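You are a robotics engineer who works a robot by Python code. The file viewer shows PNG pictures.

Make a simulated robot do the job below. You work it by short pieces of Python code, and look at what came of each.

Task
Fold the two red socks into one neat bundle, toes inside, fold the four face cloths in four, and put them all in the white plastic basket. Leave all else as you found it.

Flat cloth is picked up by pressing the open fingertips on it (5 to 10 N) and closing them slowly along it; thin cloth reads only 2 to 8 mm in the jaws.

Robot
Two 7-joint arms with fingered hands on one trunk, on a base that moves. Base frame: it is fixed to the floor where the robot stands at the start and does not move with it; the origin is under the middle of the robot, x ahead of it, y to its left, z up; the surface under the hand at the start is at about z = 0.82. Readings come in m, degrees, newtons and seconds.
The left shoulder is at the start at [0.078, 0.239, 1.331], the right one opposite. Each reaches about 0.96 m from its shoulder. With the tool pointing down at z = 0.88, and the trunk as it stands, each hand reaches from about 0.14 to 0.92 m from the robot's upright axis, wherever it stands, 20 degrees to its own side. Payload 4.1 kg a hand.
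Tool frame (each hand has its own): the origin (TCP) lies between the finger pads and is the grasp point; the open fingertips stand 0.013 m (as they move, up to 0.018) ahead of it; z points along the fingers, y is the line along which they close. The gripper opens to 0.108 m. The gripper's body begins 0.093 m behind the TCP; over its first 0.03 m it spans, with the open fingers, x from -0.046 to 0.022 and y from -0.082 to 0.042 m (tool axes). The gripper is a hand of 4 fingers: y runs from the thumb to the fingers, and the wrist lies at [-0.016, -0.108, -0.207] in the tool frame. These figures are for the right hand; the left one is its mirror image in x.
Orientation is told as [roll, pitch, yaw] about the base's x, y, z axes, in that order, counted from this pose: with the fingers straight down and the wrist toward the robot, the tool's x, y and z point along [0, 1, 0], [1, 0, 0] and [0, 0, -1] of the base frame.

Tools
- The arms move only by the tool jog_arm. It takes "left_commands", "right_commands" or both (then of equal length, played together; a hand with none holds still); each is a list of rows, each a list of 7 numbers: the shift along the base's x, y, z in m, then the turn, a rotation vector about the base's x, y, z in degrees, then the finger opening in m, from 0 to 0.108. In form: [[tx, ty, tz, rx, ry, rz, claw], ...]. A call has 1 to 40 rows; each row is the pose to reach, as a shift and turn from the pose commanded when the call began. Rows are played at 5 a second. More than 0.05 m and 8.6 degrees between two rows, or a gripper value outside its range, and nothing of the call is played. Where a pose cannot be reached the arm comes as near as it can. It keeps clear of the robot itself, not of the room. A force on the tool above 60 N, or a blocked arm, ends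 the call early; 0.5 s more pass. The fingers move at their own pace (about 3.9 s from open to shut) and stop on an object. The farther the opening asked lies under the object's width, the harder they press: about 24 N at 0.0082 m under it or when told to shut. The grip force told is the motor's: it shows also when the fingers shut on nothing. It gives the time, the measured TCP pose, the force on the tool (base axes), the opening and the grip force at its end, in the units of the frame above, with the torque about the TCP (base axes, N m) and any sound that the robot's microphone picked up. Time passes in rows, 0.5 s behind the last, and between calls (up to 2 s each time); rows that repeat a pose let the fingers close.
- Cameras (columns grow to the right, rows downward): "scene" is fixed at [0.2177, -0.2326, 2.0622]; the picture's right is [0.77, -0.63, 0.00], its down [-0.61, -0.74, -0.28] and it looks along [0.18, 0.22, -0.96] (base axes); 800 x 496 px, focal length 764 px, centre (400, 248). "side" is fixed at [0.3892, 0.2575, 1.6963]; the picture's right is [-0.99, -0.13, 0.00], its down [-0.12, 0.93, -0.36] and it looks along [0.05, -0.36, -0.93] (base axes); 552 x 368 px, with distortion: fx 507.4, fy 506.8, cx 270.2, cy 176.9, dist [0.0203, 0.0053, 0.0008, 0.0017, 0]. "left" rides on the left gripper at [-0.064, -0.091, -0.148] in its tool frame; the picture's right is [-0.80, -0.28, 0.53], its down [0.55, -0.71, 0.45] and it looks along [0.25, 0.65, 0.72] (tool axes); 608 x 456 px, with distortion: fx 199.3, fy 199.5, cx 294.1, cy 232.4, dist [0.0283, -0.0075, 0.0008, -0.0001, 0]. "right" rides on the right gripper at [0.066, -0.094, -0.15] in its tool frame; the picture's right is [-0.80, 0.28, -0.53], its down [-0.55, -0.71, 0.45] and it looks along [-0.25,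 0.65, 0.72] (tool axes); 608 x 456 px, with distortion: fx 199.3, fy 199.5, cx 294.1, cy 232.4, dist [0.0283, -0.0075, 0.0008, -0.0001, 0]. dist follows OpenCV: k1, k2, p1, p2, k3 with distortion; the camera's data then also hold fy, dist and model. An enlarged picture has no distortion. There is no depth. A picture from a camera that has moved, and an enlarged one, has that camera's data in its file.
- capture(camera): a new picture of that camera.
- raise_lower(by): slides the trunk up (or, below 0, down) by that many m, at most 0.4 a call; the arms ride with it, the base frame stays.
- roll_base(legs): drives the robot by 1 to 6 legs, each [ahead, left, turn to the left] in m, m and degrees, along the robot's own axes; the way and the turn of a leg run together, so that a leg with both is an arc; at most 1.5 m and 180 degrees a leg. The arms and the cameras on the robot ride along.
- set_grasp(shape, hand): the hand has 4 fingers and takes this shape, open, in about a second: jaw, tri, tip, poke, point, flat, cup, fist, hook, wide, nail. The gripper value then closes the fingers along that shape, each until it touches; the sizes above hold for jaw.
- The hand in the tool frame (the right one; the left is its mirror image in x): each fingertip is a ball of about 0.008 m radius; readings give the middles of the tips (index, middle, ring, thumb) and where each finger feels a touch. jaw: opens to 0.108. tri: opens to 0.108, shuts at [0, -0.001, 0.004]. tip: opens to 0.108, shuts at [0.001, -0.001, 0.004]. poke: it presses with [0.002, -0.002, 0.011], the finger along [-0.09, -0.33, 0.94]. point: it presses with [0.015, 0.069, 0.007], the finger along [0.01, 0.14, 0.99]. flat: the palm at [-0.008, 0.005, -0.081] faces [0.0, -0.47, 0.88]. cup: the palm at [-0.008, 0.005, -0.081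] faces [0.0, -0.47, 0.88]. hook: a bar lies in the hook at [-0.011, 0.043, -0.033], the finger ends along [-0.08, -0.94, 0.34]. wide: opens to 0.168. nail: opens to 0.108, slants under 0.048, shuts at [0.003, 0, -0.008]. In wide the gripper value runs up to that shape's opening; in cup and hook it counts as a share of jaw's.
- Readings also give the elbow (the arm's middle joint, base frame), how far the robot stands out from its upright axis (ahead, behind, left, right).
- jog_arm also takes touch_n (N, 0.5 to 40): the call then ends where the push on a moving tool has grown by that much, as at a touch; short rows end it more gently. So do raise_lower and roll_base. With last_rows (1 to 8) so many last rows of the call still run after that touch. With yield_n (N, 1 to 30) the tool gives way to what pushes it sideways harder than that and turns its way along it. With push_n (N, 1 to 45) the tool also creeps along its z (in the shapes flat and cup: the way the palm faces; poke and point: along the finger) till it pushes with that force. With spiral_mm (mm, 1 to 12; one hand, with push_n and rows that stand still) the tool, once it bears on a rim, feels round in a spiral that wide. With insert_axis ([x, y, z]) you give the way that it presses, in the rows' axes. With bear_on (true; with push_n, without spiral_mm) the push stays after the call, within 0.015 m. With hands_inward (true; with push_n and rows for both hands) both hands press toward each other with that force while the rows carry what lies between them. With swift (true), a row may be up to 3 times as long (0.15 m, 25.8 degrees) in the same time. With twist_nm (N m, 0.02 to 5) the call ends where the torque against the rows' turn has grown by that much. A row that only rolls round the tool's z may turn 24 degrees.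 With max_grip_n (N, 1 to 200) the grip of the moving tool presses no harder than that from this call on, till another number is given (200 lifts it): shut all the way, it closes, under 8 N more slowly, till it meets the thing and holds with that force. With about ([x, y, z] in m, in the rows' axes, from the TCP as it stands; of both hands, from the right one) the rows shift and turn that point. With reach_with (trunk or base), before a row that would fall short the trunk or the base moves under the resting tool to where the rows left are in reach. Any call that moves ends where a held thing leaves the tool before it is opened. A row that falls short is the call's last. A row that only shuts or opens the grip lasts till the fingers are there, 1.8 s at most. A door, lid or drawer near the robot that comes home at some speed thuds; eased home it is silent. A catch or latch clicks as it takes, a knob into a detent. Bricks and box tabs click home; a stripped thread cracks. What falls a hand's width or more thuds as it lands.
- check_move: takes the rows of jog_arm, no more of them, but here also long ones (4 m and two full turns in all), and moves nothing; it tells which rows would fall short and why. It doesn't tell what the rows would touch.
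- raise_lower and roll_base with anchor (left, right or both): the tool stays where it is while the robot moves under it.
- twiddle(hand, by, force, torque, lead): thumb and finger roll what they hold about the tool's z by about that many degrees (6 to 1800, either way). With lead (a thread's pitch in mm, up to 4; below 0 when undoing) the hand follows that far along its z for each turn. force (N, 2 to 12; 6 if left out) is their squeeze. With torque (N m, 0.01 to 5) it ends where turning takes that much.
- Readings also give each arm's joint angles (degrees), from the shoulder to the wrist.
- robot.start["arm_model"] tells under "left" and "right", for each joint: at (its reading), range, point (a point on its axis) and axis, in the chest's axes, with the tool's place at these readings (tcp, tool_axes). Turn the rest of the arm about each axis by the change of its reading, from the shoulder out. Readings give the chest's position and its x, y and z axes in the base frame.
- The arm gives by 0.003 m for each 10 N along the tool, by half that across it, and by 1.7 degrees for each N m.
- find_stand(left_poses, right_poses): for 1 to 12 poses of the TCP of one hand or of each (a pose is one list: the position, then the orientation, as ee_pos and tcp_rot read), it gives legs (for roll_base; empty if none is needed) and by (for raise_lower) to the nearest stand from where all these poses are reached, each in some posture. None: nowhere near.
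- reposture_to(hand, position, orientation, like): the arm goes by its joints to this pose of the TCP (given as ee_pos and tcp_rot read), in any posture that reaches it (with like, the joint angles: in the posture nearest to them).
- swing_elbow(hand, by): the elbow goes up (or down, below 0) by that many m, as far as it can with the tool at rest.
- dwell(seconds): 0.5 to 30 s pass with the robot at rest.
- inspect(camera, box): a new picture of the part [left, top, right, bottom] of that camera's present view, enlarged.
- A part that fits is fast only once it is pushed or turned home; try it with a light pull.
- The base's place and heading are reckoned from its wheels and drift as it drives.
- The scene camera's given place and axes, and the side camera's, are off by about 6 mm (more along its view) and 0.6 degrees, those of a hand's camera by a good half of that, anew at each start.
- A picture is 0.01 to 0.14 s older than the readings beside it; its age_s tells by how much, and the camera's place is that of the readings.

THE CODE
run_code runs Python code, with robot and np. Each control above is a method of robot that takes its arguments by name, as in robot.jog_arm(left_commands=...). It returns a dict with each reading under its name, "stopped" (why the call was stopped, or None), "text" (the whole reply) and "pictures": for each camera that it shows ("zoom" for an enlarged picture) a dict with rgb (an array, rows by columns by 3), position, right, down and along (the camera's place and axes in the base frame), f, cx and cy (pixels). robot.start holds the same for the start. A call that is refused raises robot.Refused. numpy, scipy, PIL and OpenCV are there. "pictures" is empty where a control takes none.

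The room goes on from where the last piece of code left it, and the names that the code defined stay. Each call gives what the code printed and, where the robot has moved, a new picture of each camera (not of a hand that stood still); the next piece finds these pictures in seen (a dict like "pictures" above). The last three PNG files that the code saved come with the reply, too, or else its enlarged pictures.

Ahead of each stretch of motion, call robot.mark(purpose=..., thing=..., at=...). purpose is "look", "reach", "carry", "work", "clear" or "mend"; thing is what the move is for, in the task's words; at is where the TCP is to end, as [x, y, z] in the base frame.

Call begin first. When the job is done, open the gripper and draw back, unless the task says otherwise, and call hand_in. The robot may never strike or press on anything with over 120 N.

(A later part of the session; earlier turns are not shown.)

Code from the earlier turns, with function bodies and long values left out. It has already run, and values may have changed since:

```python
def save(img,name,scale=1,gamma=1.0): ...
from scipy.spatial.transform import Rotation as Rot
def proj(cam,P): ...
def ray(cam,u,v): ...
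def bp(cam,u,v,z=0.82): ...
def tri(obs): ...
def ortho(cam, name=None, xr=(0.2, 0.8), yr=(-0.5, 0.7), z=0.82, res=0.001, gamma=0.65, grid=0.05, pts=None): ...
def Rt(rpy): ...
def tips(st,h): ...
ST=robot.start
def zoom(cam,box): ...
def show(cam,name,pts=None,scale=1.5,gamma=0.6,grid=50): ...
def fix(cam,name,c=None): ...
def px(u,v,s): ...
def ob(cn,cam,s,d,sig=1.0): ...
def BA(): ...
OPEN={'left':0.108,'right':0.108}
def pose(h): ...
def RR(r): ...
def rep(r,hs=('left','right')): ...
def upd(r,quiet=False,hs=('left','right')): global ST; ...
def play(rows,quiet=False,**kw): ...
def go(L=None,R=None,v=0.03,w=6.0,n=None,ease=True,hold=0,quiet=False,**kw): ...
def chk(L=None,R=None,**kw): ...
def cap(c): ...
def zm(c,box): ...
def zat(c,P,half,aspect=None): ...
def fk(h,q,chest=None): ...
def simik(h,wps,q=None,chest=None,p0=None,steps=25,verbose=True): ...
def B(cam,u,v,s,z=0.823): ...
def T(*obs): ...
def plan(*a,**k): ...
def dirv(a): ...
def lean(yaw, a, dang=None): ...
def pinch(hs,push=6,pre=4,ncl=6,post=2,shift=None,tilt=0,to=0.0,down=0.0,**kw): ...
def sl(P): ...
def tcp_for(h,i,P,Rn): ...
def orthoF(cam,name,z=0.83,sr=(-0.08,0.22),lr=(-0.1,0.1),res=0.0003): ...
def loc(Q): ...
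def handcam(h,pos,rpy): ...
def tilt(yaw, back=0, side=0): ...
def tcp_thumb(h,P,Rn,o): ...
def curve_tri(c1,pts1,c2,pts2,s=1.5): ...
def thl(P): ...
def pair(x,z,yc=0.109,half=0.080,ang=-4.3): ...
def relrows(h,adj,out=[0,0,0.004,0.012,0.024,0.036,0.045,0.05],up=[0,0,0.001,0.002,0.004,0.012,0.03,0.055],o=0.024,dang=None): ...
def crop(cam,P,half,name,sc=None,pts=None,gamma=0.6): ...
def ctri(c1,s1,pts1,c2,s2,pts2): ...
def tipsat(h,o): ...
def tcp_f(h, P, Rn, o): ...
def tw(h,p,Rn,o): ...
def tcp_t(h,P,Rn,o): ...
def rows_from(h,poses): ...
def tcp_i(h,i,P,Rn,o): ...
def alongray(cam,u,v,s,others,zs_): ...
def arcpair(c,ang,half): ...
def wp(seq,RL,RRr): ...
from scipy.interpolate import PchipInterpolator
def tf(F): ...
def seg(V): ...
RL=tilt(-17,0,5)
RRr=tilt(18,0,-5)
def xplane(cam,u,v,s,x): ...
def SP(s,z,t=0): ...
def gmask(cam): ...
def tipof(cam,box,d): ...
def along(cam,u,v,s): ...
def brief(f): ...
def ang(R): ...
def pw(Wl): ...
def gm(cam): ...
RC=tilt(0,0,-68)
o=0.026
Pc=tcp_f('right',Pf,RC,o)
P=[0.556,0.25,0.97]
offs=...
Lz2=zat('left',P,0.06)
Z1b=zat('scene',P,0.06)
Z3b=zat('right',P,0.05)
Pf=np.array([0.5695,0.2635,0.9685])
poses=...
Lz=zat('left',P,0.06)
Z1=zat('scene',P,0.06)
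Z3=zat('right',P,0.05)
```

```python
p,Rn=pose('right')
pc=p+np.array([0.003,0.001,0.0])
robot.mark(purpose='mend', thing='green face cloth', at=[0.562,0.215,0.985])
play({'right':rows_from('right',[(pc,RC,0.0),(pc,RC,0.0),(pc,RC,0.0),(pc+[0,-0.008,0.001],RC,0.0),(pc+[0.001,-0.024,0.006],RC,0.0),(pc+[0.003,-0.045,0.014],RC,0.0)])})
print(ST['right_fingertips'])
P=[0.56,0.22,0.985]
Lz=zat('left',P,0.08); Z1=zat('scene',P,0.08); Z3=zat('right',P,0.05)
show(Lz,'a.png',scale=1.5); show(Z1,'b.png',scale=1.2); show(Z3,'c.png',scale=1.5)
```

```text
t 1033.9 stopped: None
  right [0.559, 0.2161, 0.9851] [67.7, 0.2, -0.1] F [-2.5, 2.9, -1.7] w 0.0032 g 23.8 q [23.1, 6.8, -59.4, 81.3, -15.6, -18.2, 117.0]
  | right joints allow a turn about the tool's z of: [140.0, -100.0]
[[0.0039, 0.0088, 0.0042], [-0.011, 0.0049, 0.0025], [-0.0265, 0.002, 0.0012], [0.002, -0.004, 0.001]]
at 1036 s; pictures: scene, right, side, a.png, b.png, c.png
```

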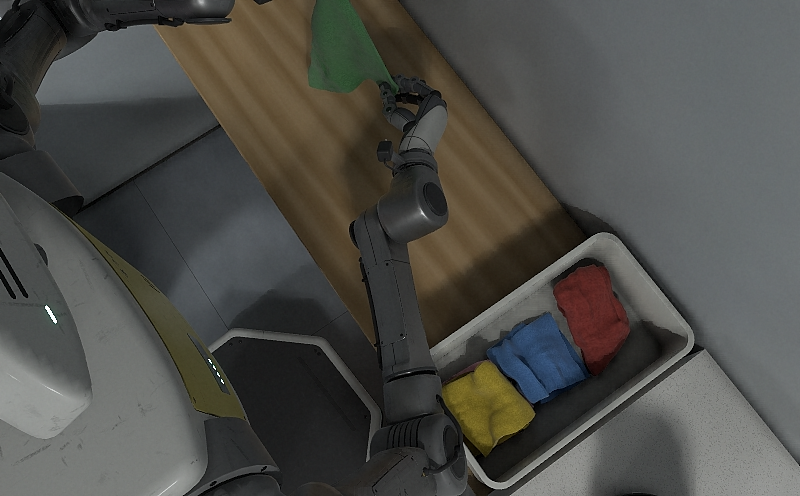

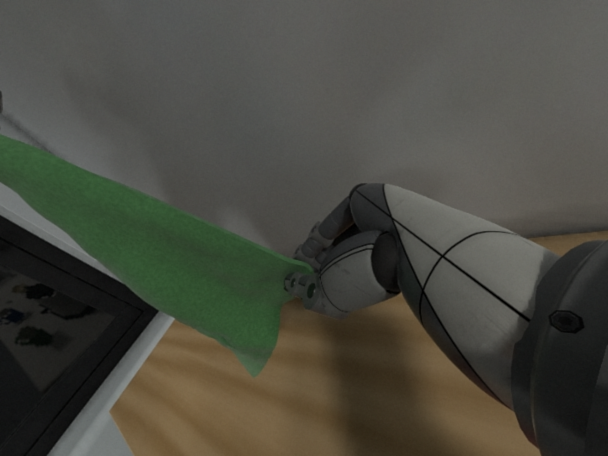

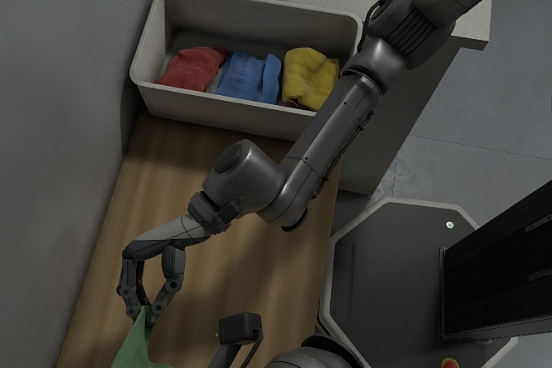

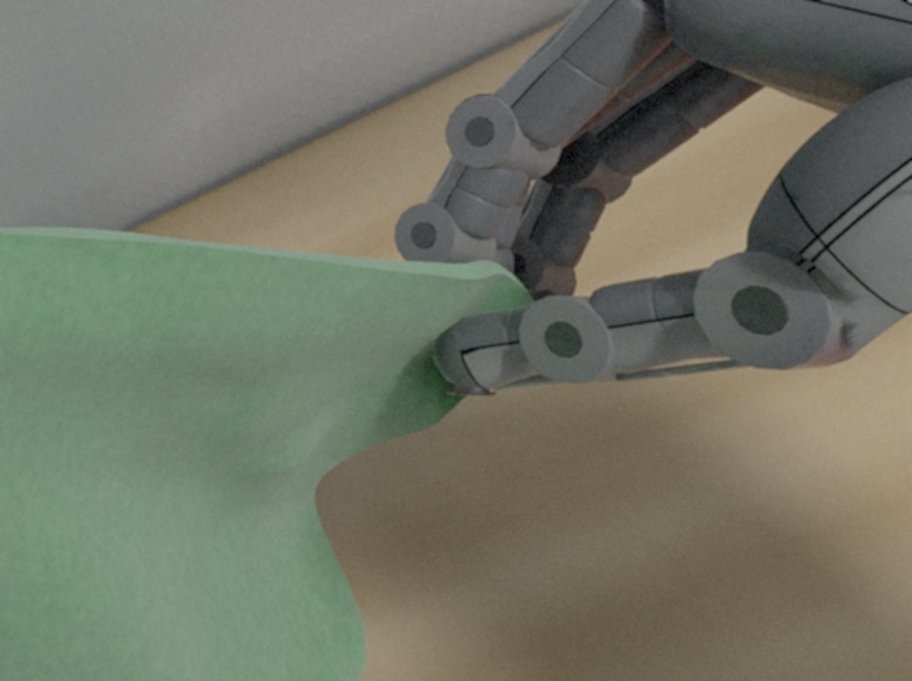

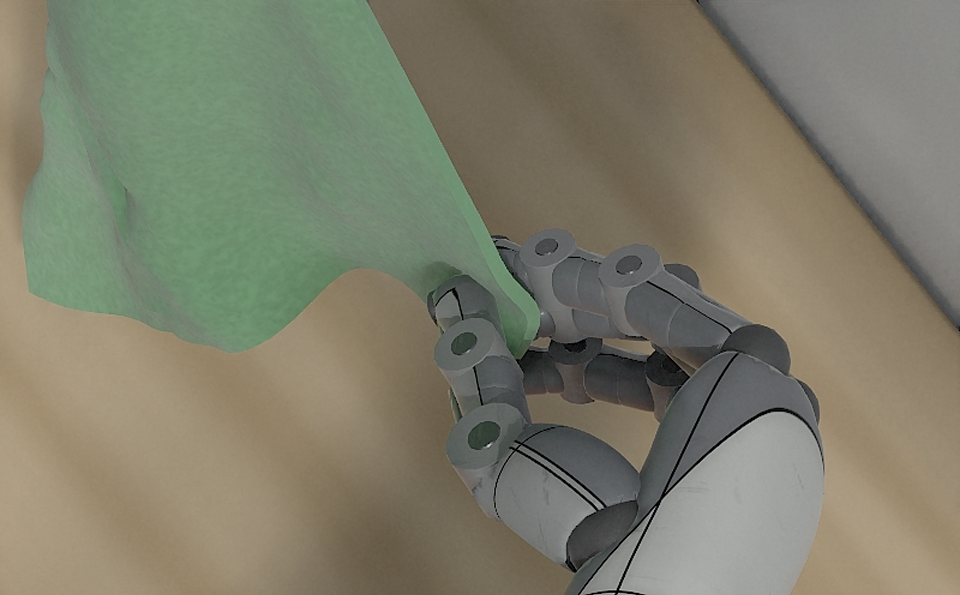

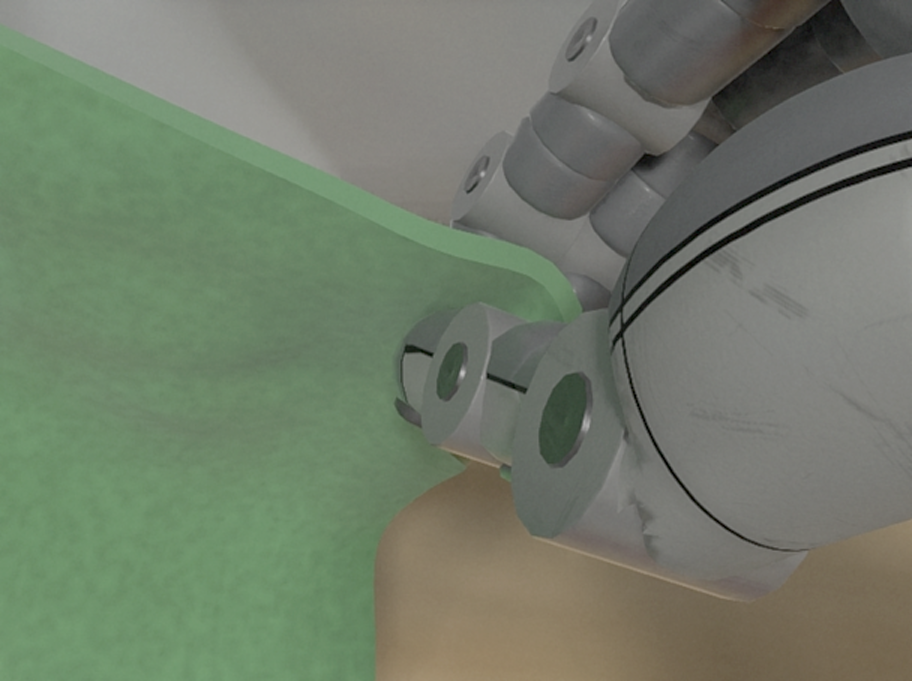

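```python
YC=0.13
def arc2(c,a,d=0.217):
    u=np.array([0,np.cos(np.radians(a)),np.sin(np.radians(a))]); c=np.array(c); return c+u*d/2, c-u*d/2
WL=[];WR=[]
for c,a,dx,RLn,RRn in [((0.552,0.235,1.095),52,0.009,tilt(-4,-6,0),tilt(4,0,-53)),((0.56,0.195,1.103),34,0.005,tilt(-9,-4,2),tilt(9,0,-35)),((0.567,0.155,1.112),16,0.002,tilt(-14,-2,4),tilt(14,0,-17))]:
    l,r_=arc2(c,a); WL.append((l-[dx,0,0],RLn,0.0)); WR.append((r_+[dx,0,0],RRn,0.0))
l,r_=arc2((0.57,YC,1.118),3.7); WL.append((l,RL,0.0)); WR.append((r_,RRr,0.0))
pw(WL); pw(WR)
chk(L=WL,R=WR)
simik('left',[(w[0],w[1]) for w in WL]); simik('right',[(w[0],w[1]) for w in WR])
```

```text
[0.543  0.3018 1.1805] [-0. -6. -4.] 0.0
    [0.555  0.285  1.1637] [-2. -4. -9.] 0.0
    [0.565  0.2593 1.1419] [ -4.  -2. -14.] 0.0
    [0.57   0.2383 1.125 ] [ -5.   0. -17.] 0.0
    [0.561  0.1682 1.0095] [53.  0.  4.] 0.0
    [0.565  0.105  1.0423] [35.  0.  9.] 0.0
    [0.569  0.0507 1.0821] [17.  0. 14.] 0.0
    [0.57   0.0217 1.111 ] [ 5.  0. 18.] 0.0
13 rows
every row is in reach
left fingertips at the last pose, as now bent (base frame): [[0.576, 0.233, 1.122], [0.58, 0.247, 1.12], [0.581, 0.264, 1.123], [0.568, 0.238, 1.126]]
right fingertips at the last pose, as now bent (base frame): [[0.578, 0.032, 1.108], [0.578, 0.013, 1.108], [0.582, -0.003, 1.108], [0.567, 0.023, 1.11]]
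left [0.543 0.302 1.18 ] err 0.000 q [ 19.  47. -13. 139.  33. -96.  43.] elbow [0.213 0.506 1.166] wrist [0.415 0.327 1.375]
left [0.555 0.285 1.164] err 0.000 q [ 20.  46. -14. 135.  37. -92.  39.] elbow [0.22  0.499 1.163] wrist [0.438 0.327 1.362]
left [0.565 0.259 1.142] err 0.000 q [ 21.  44. -17. 132.  39. -89.  35.] elbow [0.23  0.487 1.157] wrist [0.46  0.317 1.343]
left [0.57  0.238 1.125] err 0.000 q [ 23.  42. -20. 129.  40. -89.  34.] elbow [0.241 0.476 1.153] wrist [0.476 0.303 1.33 ]
right [0.561 0.168 1.01 ] err 0.000 q [ 37.  21. -71.  96.  -1. -35. 115.] elbow [ 0.322 -0.32   1.123] wrist [ 0.465 -0.014  1.121]
right [0.565 0.105 1.042] err 0.000 q [ 52.  32. -80. 109.  15. -50. 108.] elbow [ 0.388 -0.369  1.217] wrist [ 0.479 -0.042  1.203]
right [0.569 0.051 1.082] err 0.000 q [ 65.  38. -85. 118.  28. -62.  99.] elbow [ 0.425 -0.384  1.307] wrist [ 0.482 -0.049  1.275]
right [0.57  0.022 1.111] err 0.000 q [ 73.  40. -88. 121.  34. -70.  92.] elbow [ 0.44  -0.381  1.359] wrist [ 0.478 -0.044  1.316]
at 1039 s; pictures: scene, side
```

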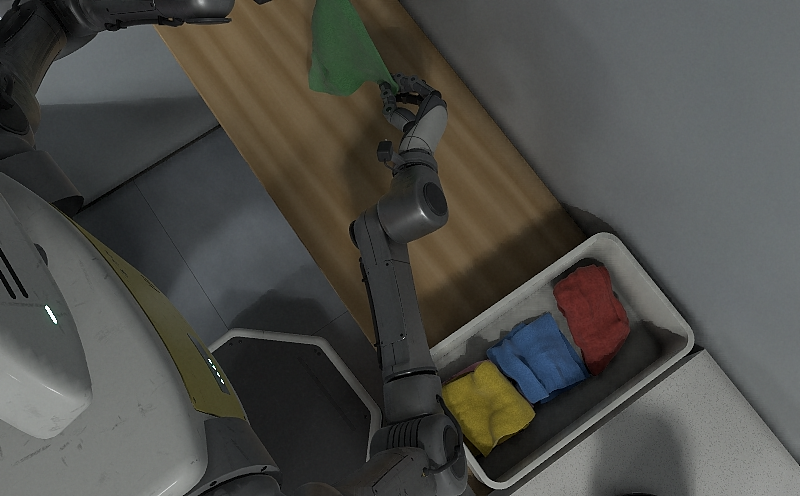

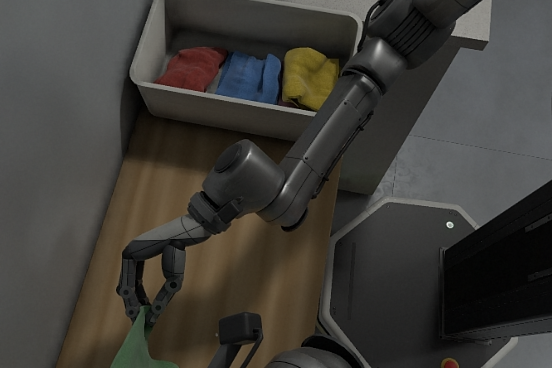

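```python
from scipy.spatial.transform import Slerp
def sync(WL,WR,n,tk=None):
    res={}
    for h,Wh in (('left',WL),('right',WR)):
        if Wh is None: continue
        p,Rn=pose(h); Pp=np.array([p]+[np.array(w[0],float) for w in Wh]); Rs_=Rot.concatenate([Rn]+[w[1] for w in Wh]); Os=[OPEN[h]]+[w[2] for w in Wh]
        t=np.array(tk if tk is not None else np.arange(len(Pp)),float); t=t/t[-1]
        u=np.arange(1,n+1)/n; u=0.45*u+0.55*(3*u**2-2*u**3)
        f=PchipInterpolator(t,Pp); sl=Slerp(t,Rs_)
        res[h]=[(f(x),sl(min(x,1.0)),float(np.interp(x,t,Os))) for x in u]
    return res
S_=sync(WL,WR,17,tk=[0,0.055,0.13,0.2,0.24])
print([round(float(np.linalg.norm(a[0]-b[0])),3) for a,b in zip(S_['left'],S_['right'])])
robot.mark(purpose='mend', thing='green face cloth', at=[0.57,0.022,1.111])
play({h:rows_from(h,S_[h]) for h in S_})
P=[0.57,YC,1.0]
Lz=cap('left'); Z1=zat('scene',P,0.2); Z3=cap('right')
show(Lz,'a.png',scale=1.5); show(Z1,'b.png',scale=1.2); show(Z3,'c.png',scale=1.5)
```

```text
[0.226, 0.223, 0.221, 0.219, 0.218, 0.217, 0.217, 0.217, 0.217, 0.217, 0.217, 0.217, 0.217, 0.217, 0.217, 0.217, 0.217]
t 1042.8 stopped: None
  left [0.5702, 0.2382, 1.1251] [-5.0, -0.3, -16.9] F [0.1, -1.6, 1.5] w 0.0035 g 23.7 q [22.0, 42.2, -19.6, 130.1, 40.1, -88.6, 34.3]
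  right [0.5705, 0.0219, 1.111] [5.1, 0.1, 18.0] F [-1.4, 2.2, 0.6] w 0.0018 g 24.6 q [75.2, 40.8, -89.8, 122.3, 34.1, -68.7, 94.7]
  | left joints allow a turn about the tool's z of: [220.0, -110.0]
  | right joints allow a turn about the tool's z of: [90.0, -60.0]
at 1044 s; pictures: scene, right, left, side, a.png, b.png, c.png
```

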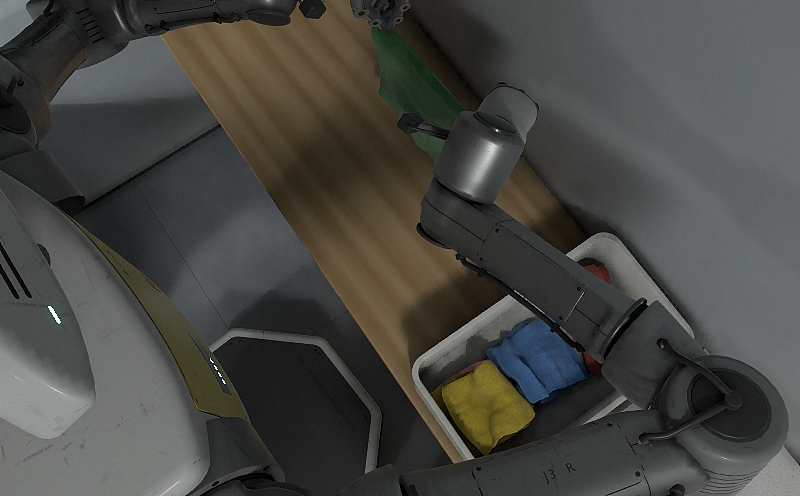

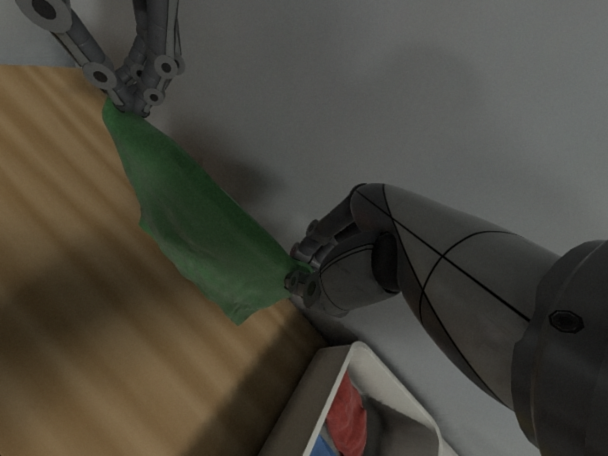

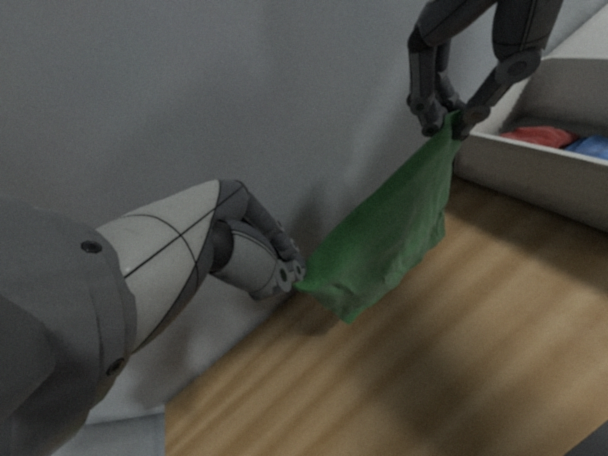

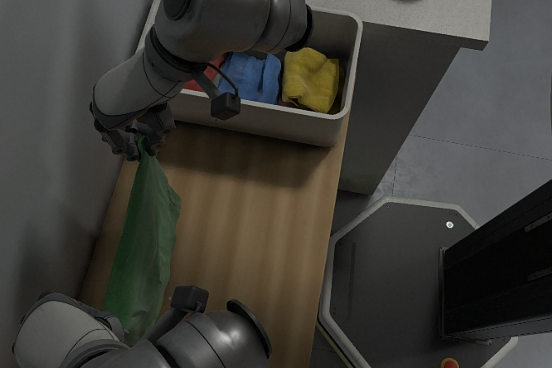

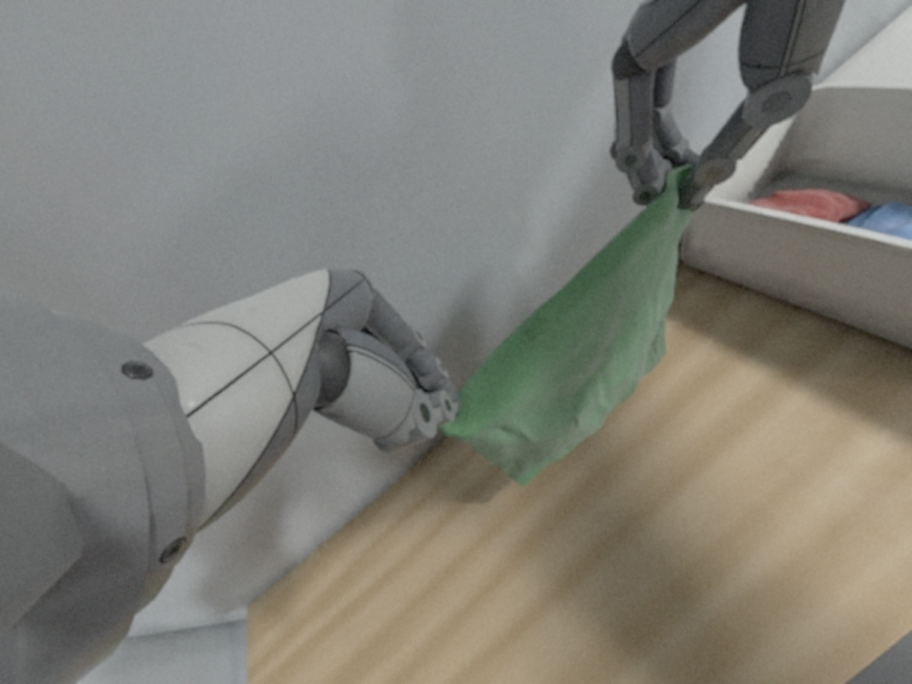

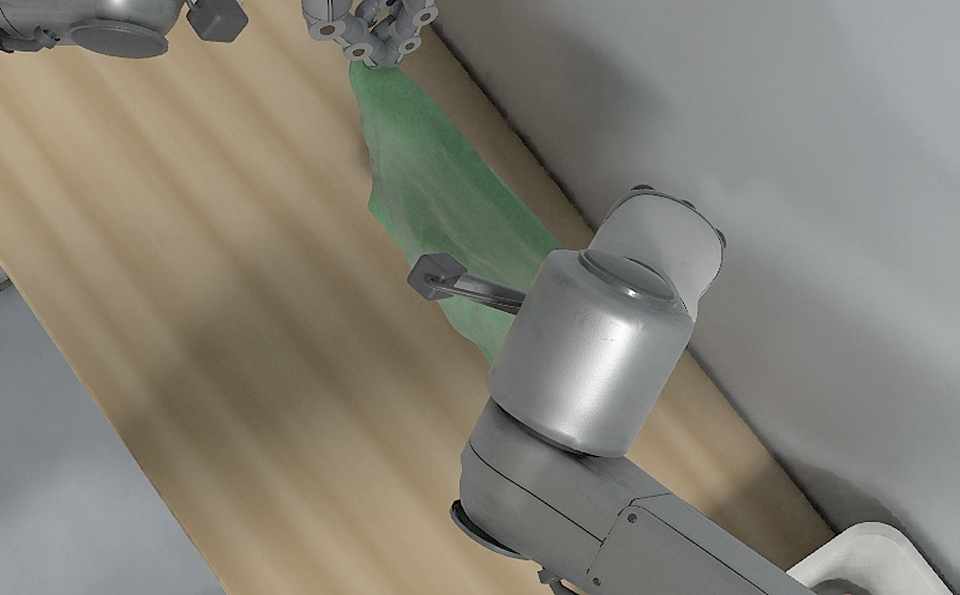

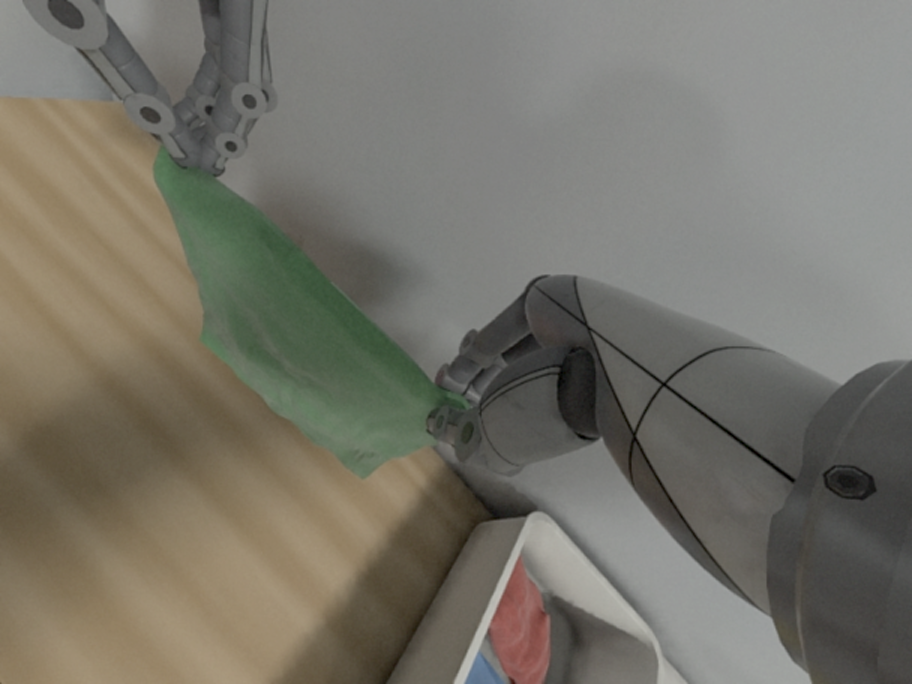

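```python
Lz=zat('left',[0.57,0.13,0.97],0.17); Z3=zat('right',[0.57,0.15,1.02],0.19); Z2=zat('side',[0.57,0.12,1.0],0.17)
show(Lz,'a.png',scale=1.5); show(Z2,'b.png',scale=1.6); show(Z3,'c.png',scale=1.5)
```

```text
at 1046 s; pictures: a.png, b.png, c.png
```

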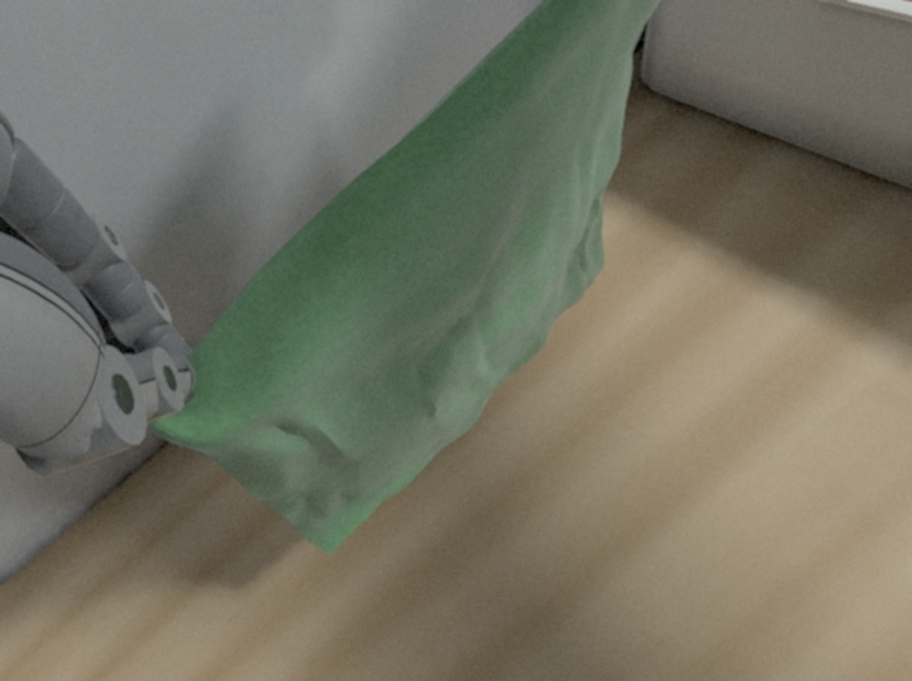

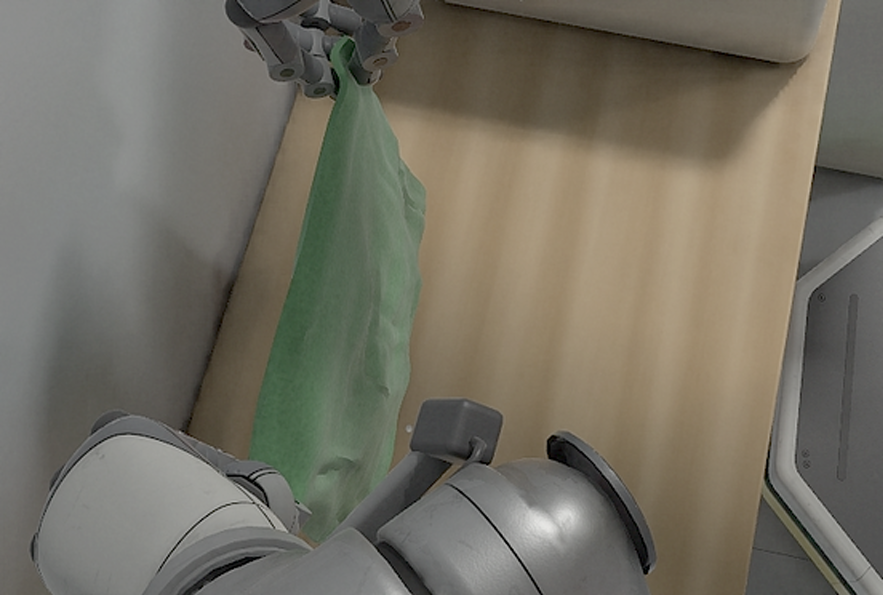

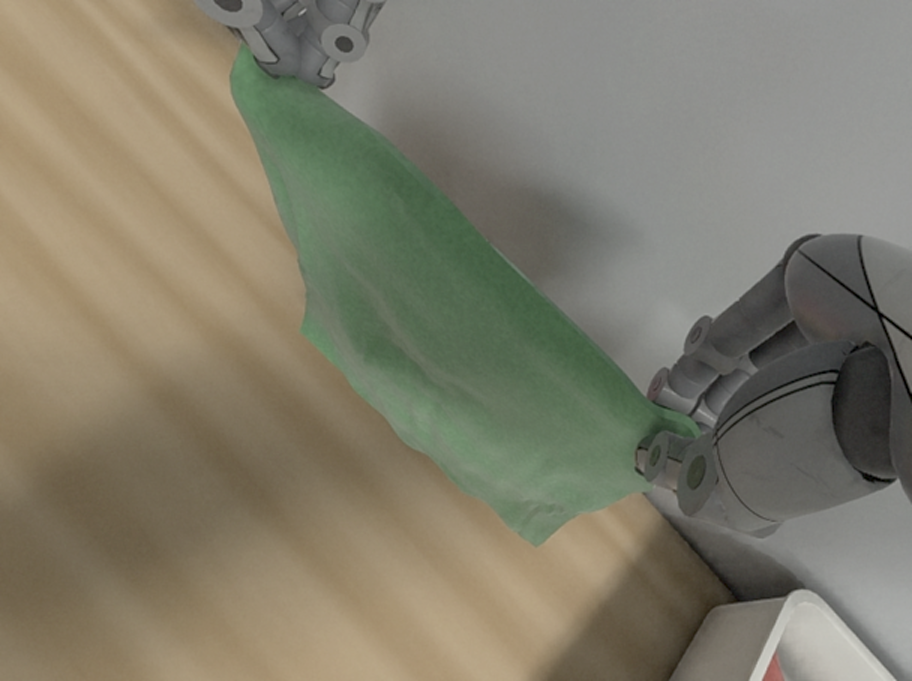

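```python
print('BL',T((Lz,332,551,1.5),(Z3,302,331,1.5)),'BR',T((Lz,603,266,1.5),(Z3,538,546,1.5)))
D2=0.1092
seq=[(0.584,1.075),(0.562,1.035),(0.510,0.986),(0.462,0.942)]
WL=[((x,YC+D2,z+0.012),RL,0.0) for x,z in seq]; WR=[((x,YC-D2,z),RRr,0.0) for x,z in seq]
chk(L=WL,R=WR)
```

```text
BL (array([0.5621, 0.2528, 0.8998]), np.float64(0.4)) BR (array([0.5783, 0.0151, 0.8792]), np.float64(1.2))
9 rows
every row is in reach
left fingertips at the last pose, as now bent (base frame): [[0.468, 0.234, 0.951], [0.472, 0.248, 0.949], [0.473, 0.265, 0.952], [0.46, 0.239, 0.954]]
right fingertips at the last pose, as now bent (base frame): [[0.469, 0.032, 0.939], [0.471, 0.013, 0.939], [0.473, -0.004, 0.939], [0.458, 0.022, 0.941]]
at 1046 s; pictures: scene, side
```

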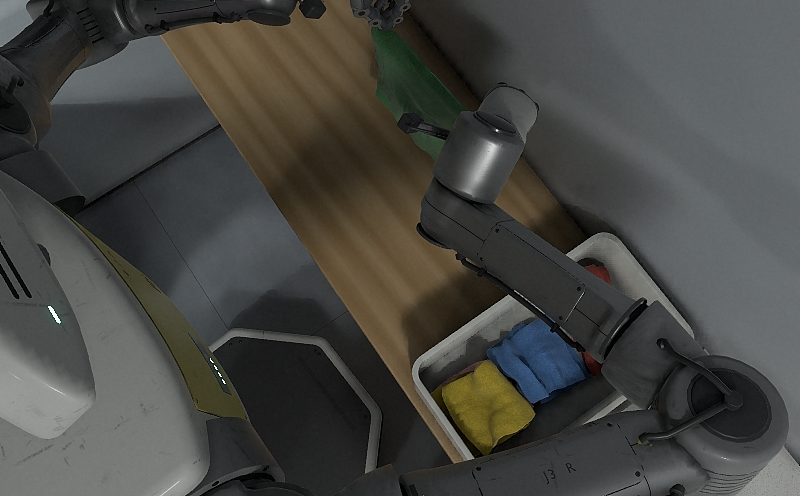

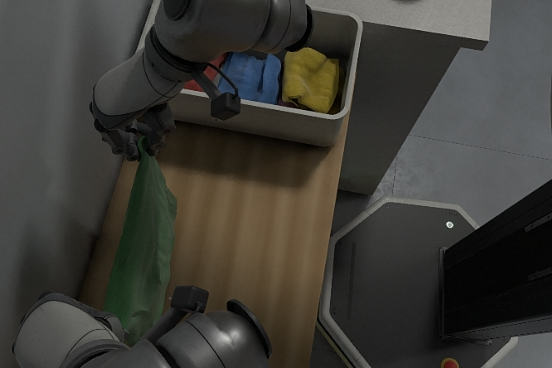

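```python
seq=[(0.59,1.075),(0.574,1.043),(0.532,1.010),(0.49,0.974),(0.458,0.942)]
WL=[((x,YC+D2,z-0.002),RL,0.0) for x,z in seq]; WR=[((x,YC-D2,z),RRr,0.0) for x,z in seq]
S_=sync(WL,WR,16,tk=[0,0.055,0.10,0.155,0.21,0.255])
robot.mark(purpose='mend', thing='green face cloth', at=[0.458,YC-D2,0.942])
play({h:rows_from(h,S_[h]) for h in S_})
P=[0.52,YC,0.86]
Lz=zat('left',P,0.17); Z1=zat('scene',P,0.17); Z3=zat('right',P,0.17); Z2=zat('side',P,0.17)
show(Z2,'a.png',scale=1.6); show(Z1,'b.png',scale=1.2); show(Z3,'c.png',scale=1.5)
```

```text
t 1049.5 stopped: None
  left [0.4572, 0.2387, 0.9404] [-5.0, 0.3, -16.9] F [0.7, -2.6, 1.8] w 0.0021 g 23.8 q [-4.7, 37.4, -28.3, 128.0, 18.4, -66.7, 27.9]
  right [0.457, 0.0211, 0.9419] [5.1, 0.1, 18.0] F [-1.5, 2.1, -1.4] w 0.0018 g 23.6 q [54.1, 33.1, -100.9, 119.3, 5.8, -72.8, 102.8]
  | left joints allow a turn about the tool's z of: [290.0, -100.0]
  | right joints allow a turn about the tool's z of: [80.0, -240.0]
at 1050 s; pictures: scene, right, left, side, a.png, b.png, c.png
```

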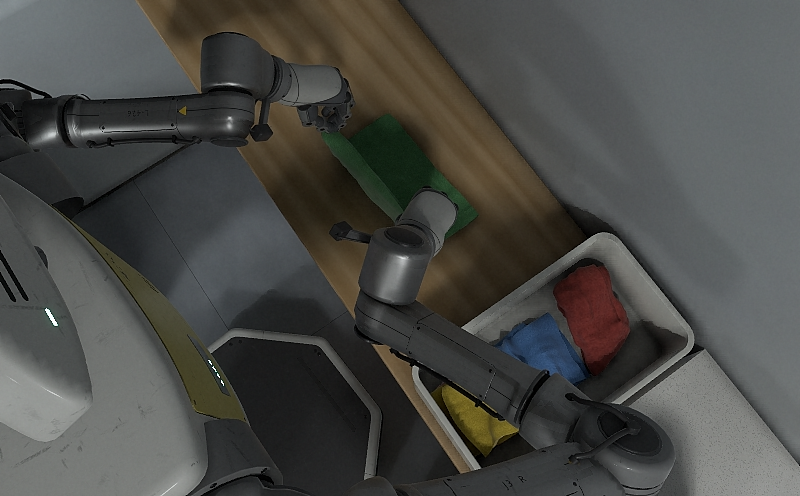

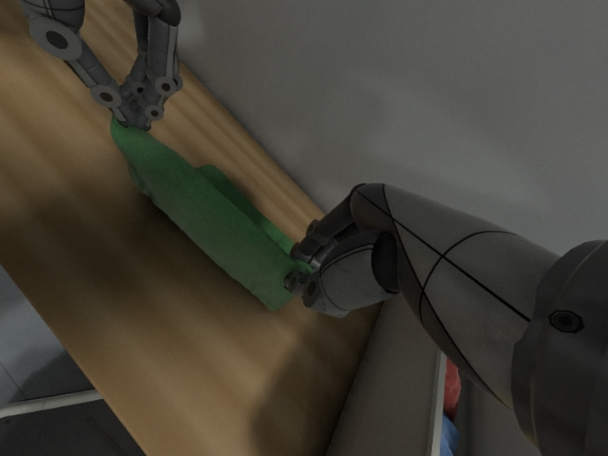

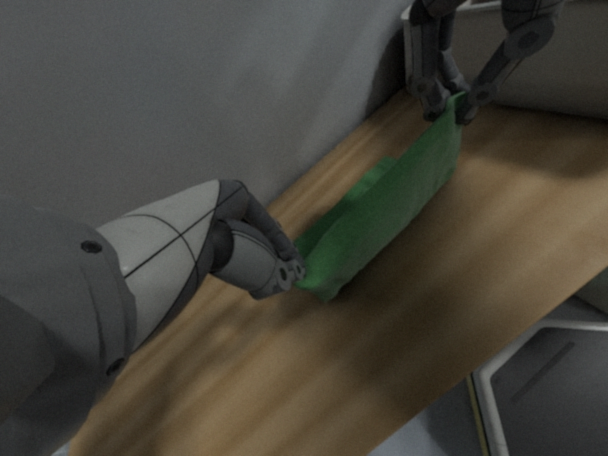

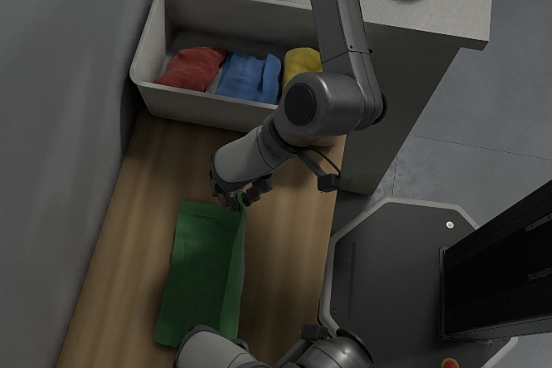

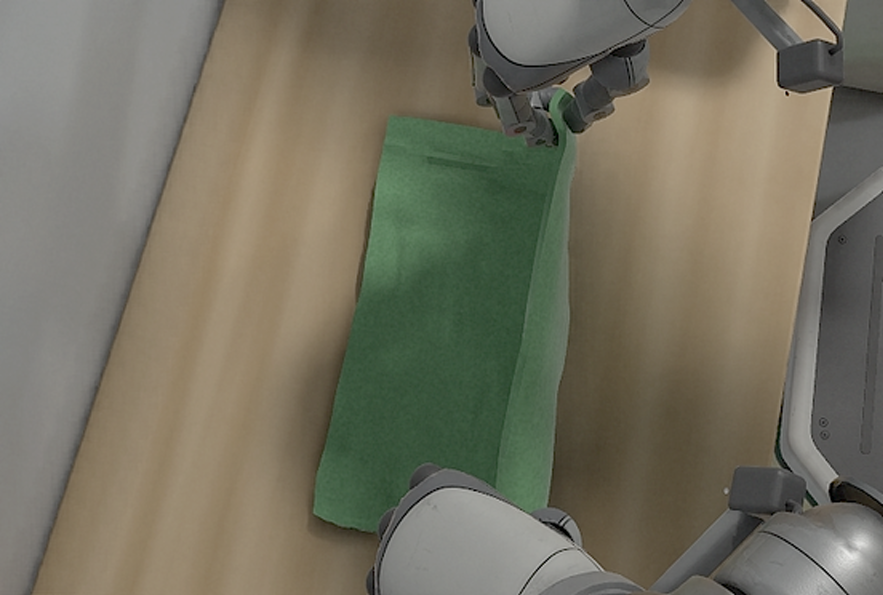

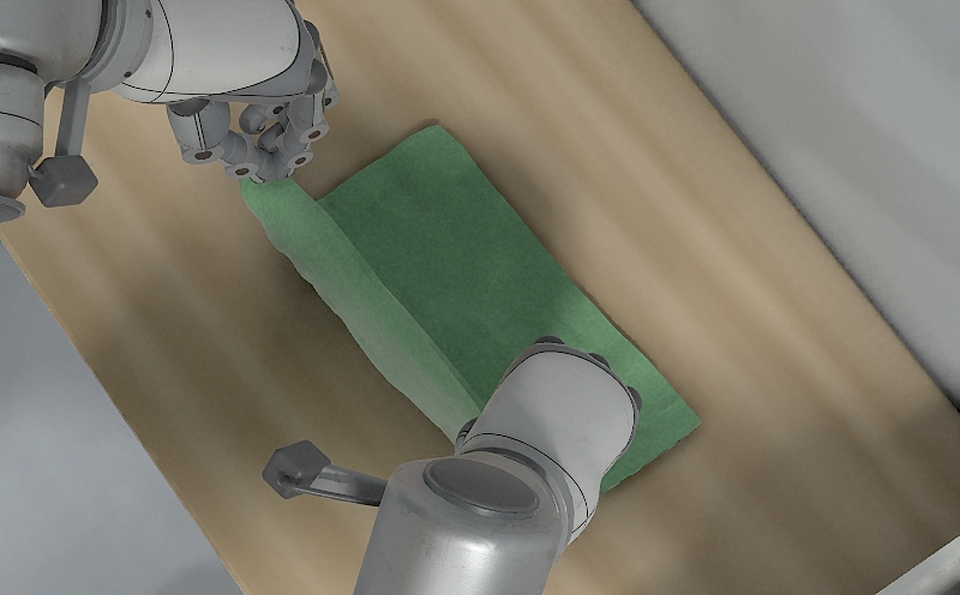

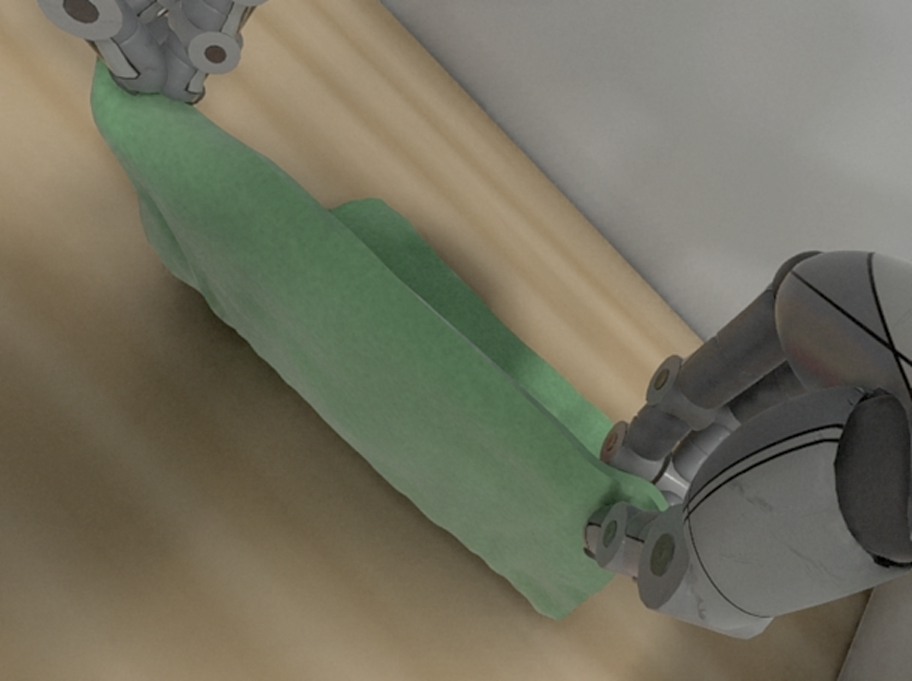

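```python
print('FL',T((Z1,440,124,1.2),(Z2,314,514,1.6),(Z3,380,198,1.5)),B(Z1,440,124,1.2,0.824),B(Z2,314,514,1.6,0.824))
print('FR',T((Z1,701,423,1.2),(Z2,389,118,1.6)),B(Z1,701,423,1.2,0.824),B(Z2,389,118,1.6,0.824))
print('left edge',B(Z1,320,198,1.2,0.824),'right edge',B(Z1,605,488,1.2,0.824),B(Z2,500,131,1.6,0.824))
print('far edge mid',B(Z1,570,275,1.2,0.826),B(Z2,350,335,1.6,0.826))
print('fold R',B(Z3,557,618,1.5,0.83),'fold mid',B(Z3,380,470,1.5,0.83))
A1=zat('scene',[0.57,0.245,0.825],0.045); A2=zat('side',[0.57,0.245,0.825],0.045); A3=zat('right',[0.457,0.239,0.93],0.05)
show(A1,'a.png',scale=1.2); show(A2,'b.png',scale=1.6); show(A3,'c.png',scale=1.5)
```

```text
FL (array([0.5788, 0.2412, 0.8283]), np.float64(1.1)) [0.5806 0.2429 0.824 ] [0.5787 0.2417 0.824 ]
FR (array([0.5809, 0.0005, 0.8219]), np.float64(0.4)) [0.58   0.0001 0.824 ] [0.5808 0.001  0.824 ]
left edge [0.4947 0.2501 0.824 ] right edge [0.5115 0.0048 0.824 ] [0.5097 0.0005 0.824 ]
far edge mid [0.5789 0.1181 0.826 ] [0.5779 0.1387 0.826 ]
fold R [ 0.4712 -0.0003  0.83  ] fold mid [0.4615 0.1062 0.83  ]
at 1050 s; pictures: a.png, b.png, c.png
```

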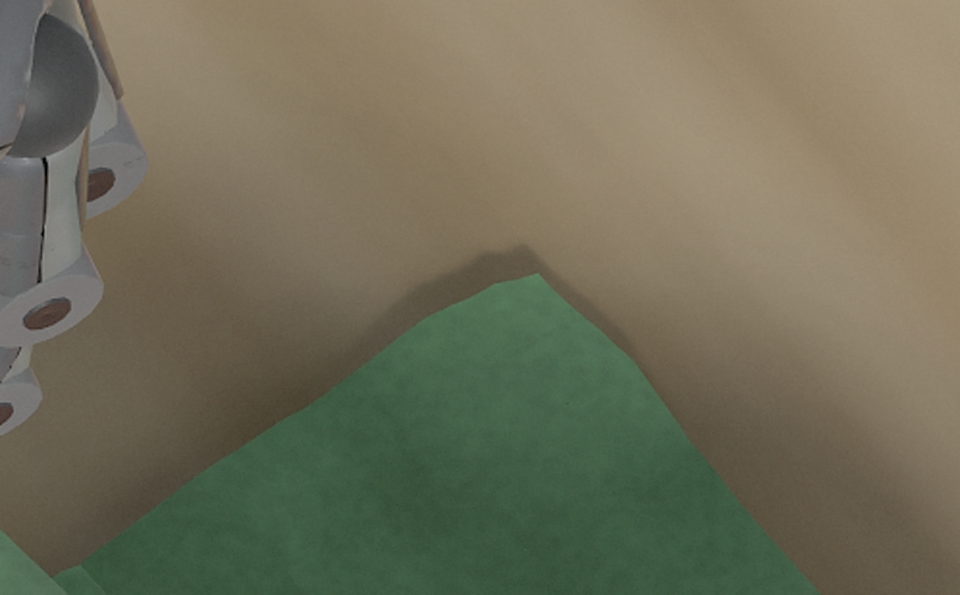

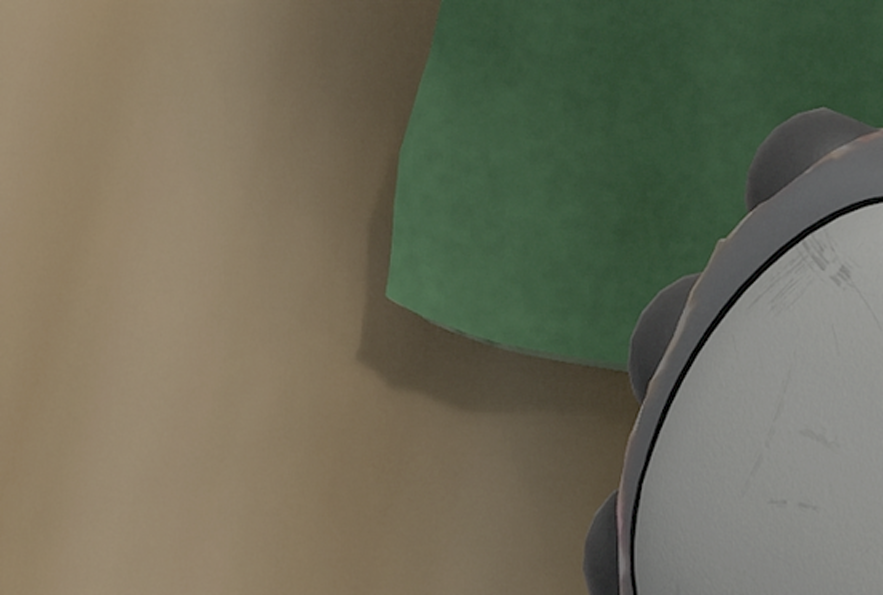

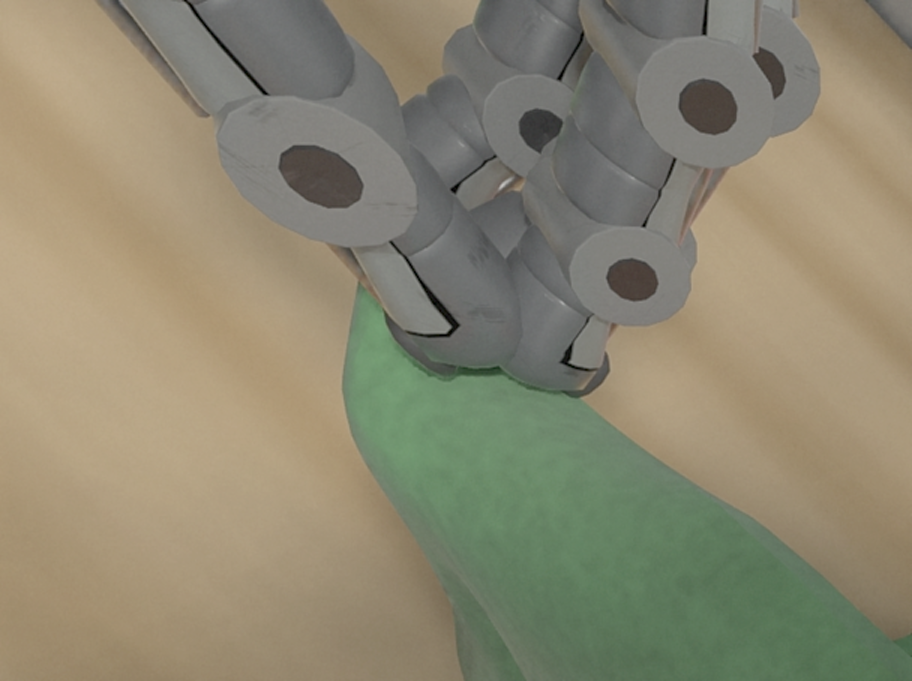

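```python
seq=[(0.488,0.931,0.002),(0.521,0.908,0.004),(0.545,0.876,0.006),(0.555,0.847,0.008)]
WL=[((x+dx,0.2385-0.001*k,z-0.003),RL,0.0) for k,(x,z,dx) in enumerate(seq)]; WR=[((x,0.0205-0.001*k,z),RRr,0.0) for k,(x,z,dx) in enumerate(seq)]
S_=sync(WL,WR,11,tk=[0,0.032,0.072,0.112,0.145])
robot.mark(purpose='work', thing='green face cloth, first fold', at=[0.555,0.0175,0.847])
play({h:rows_from(h,S_[h]) for h in S_})
P=[0.52,0.12,0.83]
Lz=zat('left',P,0.17); Z1=zat('scene',P,0.15); Z3=zat('right',P,0.17); Z2=zat('side',P,0.15)
show(Z2,'a.png',scale=1.6); show(Z1,'b.png',scale=1.2); show(Z3,'c.png',scale=1.5)
```

```text
t 1052.3 stopped: None
  left [0.5626, 0.2358, 0.8444] [-4.9, -0.2, -16.9] F [-0.4, -1.8, 2.8] w 0.0021 g 24.1 q [7.1, 30.3, -31.2, 99.6, 21.3, -52.3, 21.3]
  right [0.5557, 0.0174, 0.8474] [5.1, 0.2, 18.0] F [-1.7, 4.8, -0.3] w 0.0018 g 23.6 q [52.4, 27.9, -100.4, 92.0, 6.7, -51.0, 99.6]
  | left joints allow a turn about the tool's z of: [210.0, -100.0]
  | right joints allow a turn about the tool's z of: [140.0, -140.0]
at 1052 s; pictures: scene, right, left, side, a.png, b.png, c.png
```

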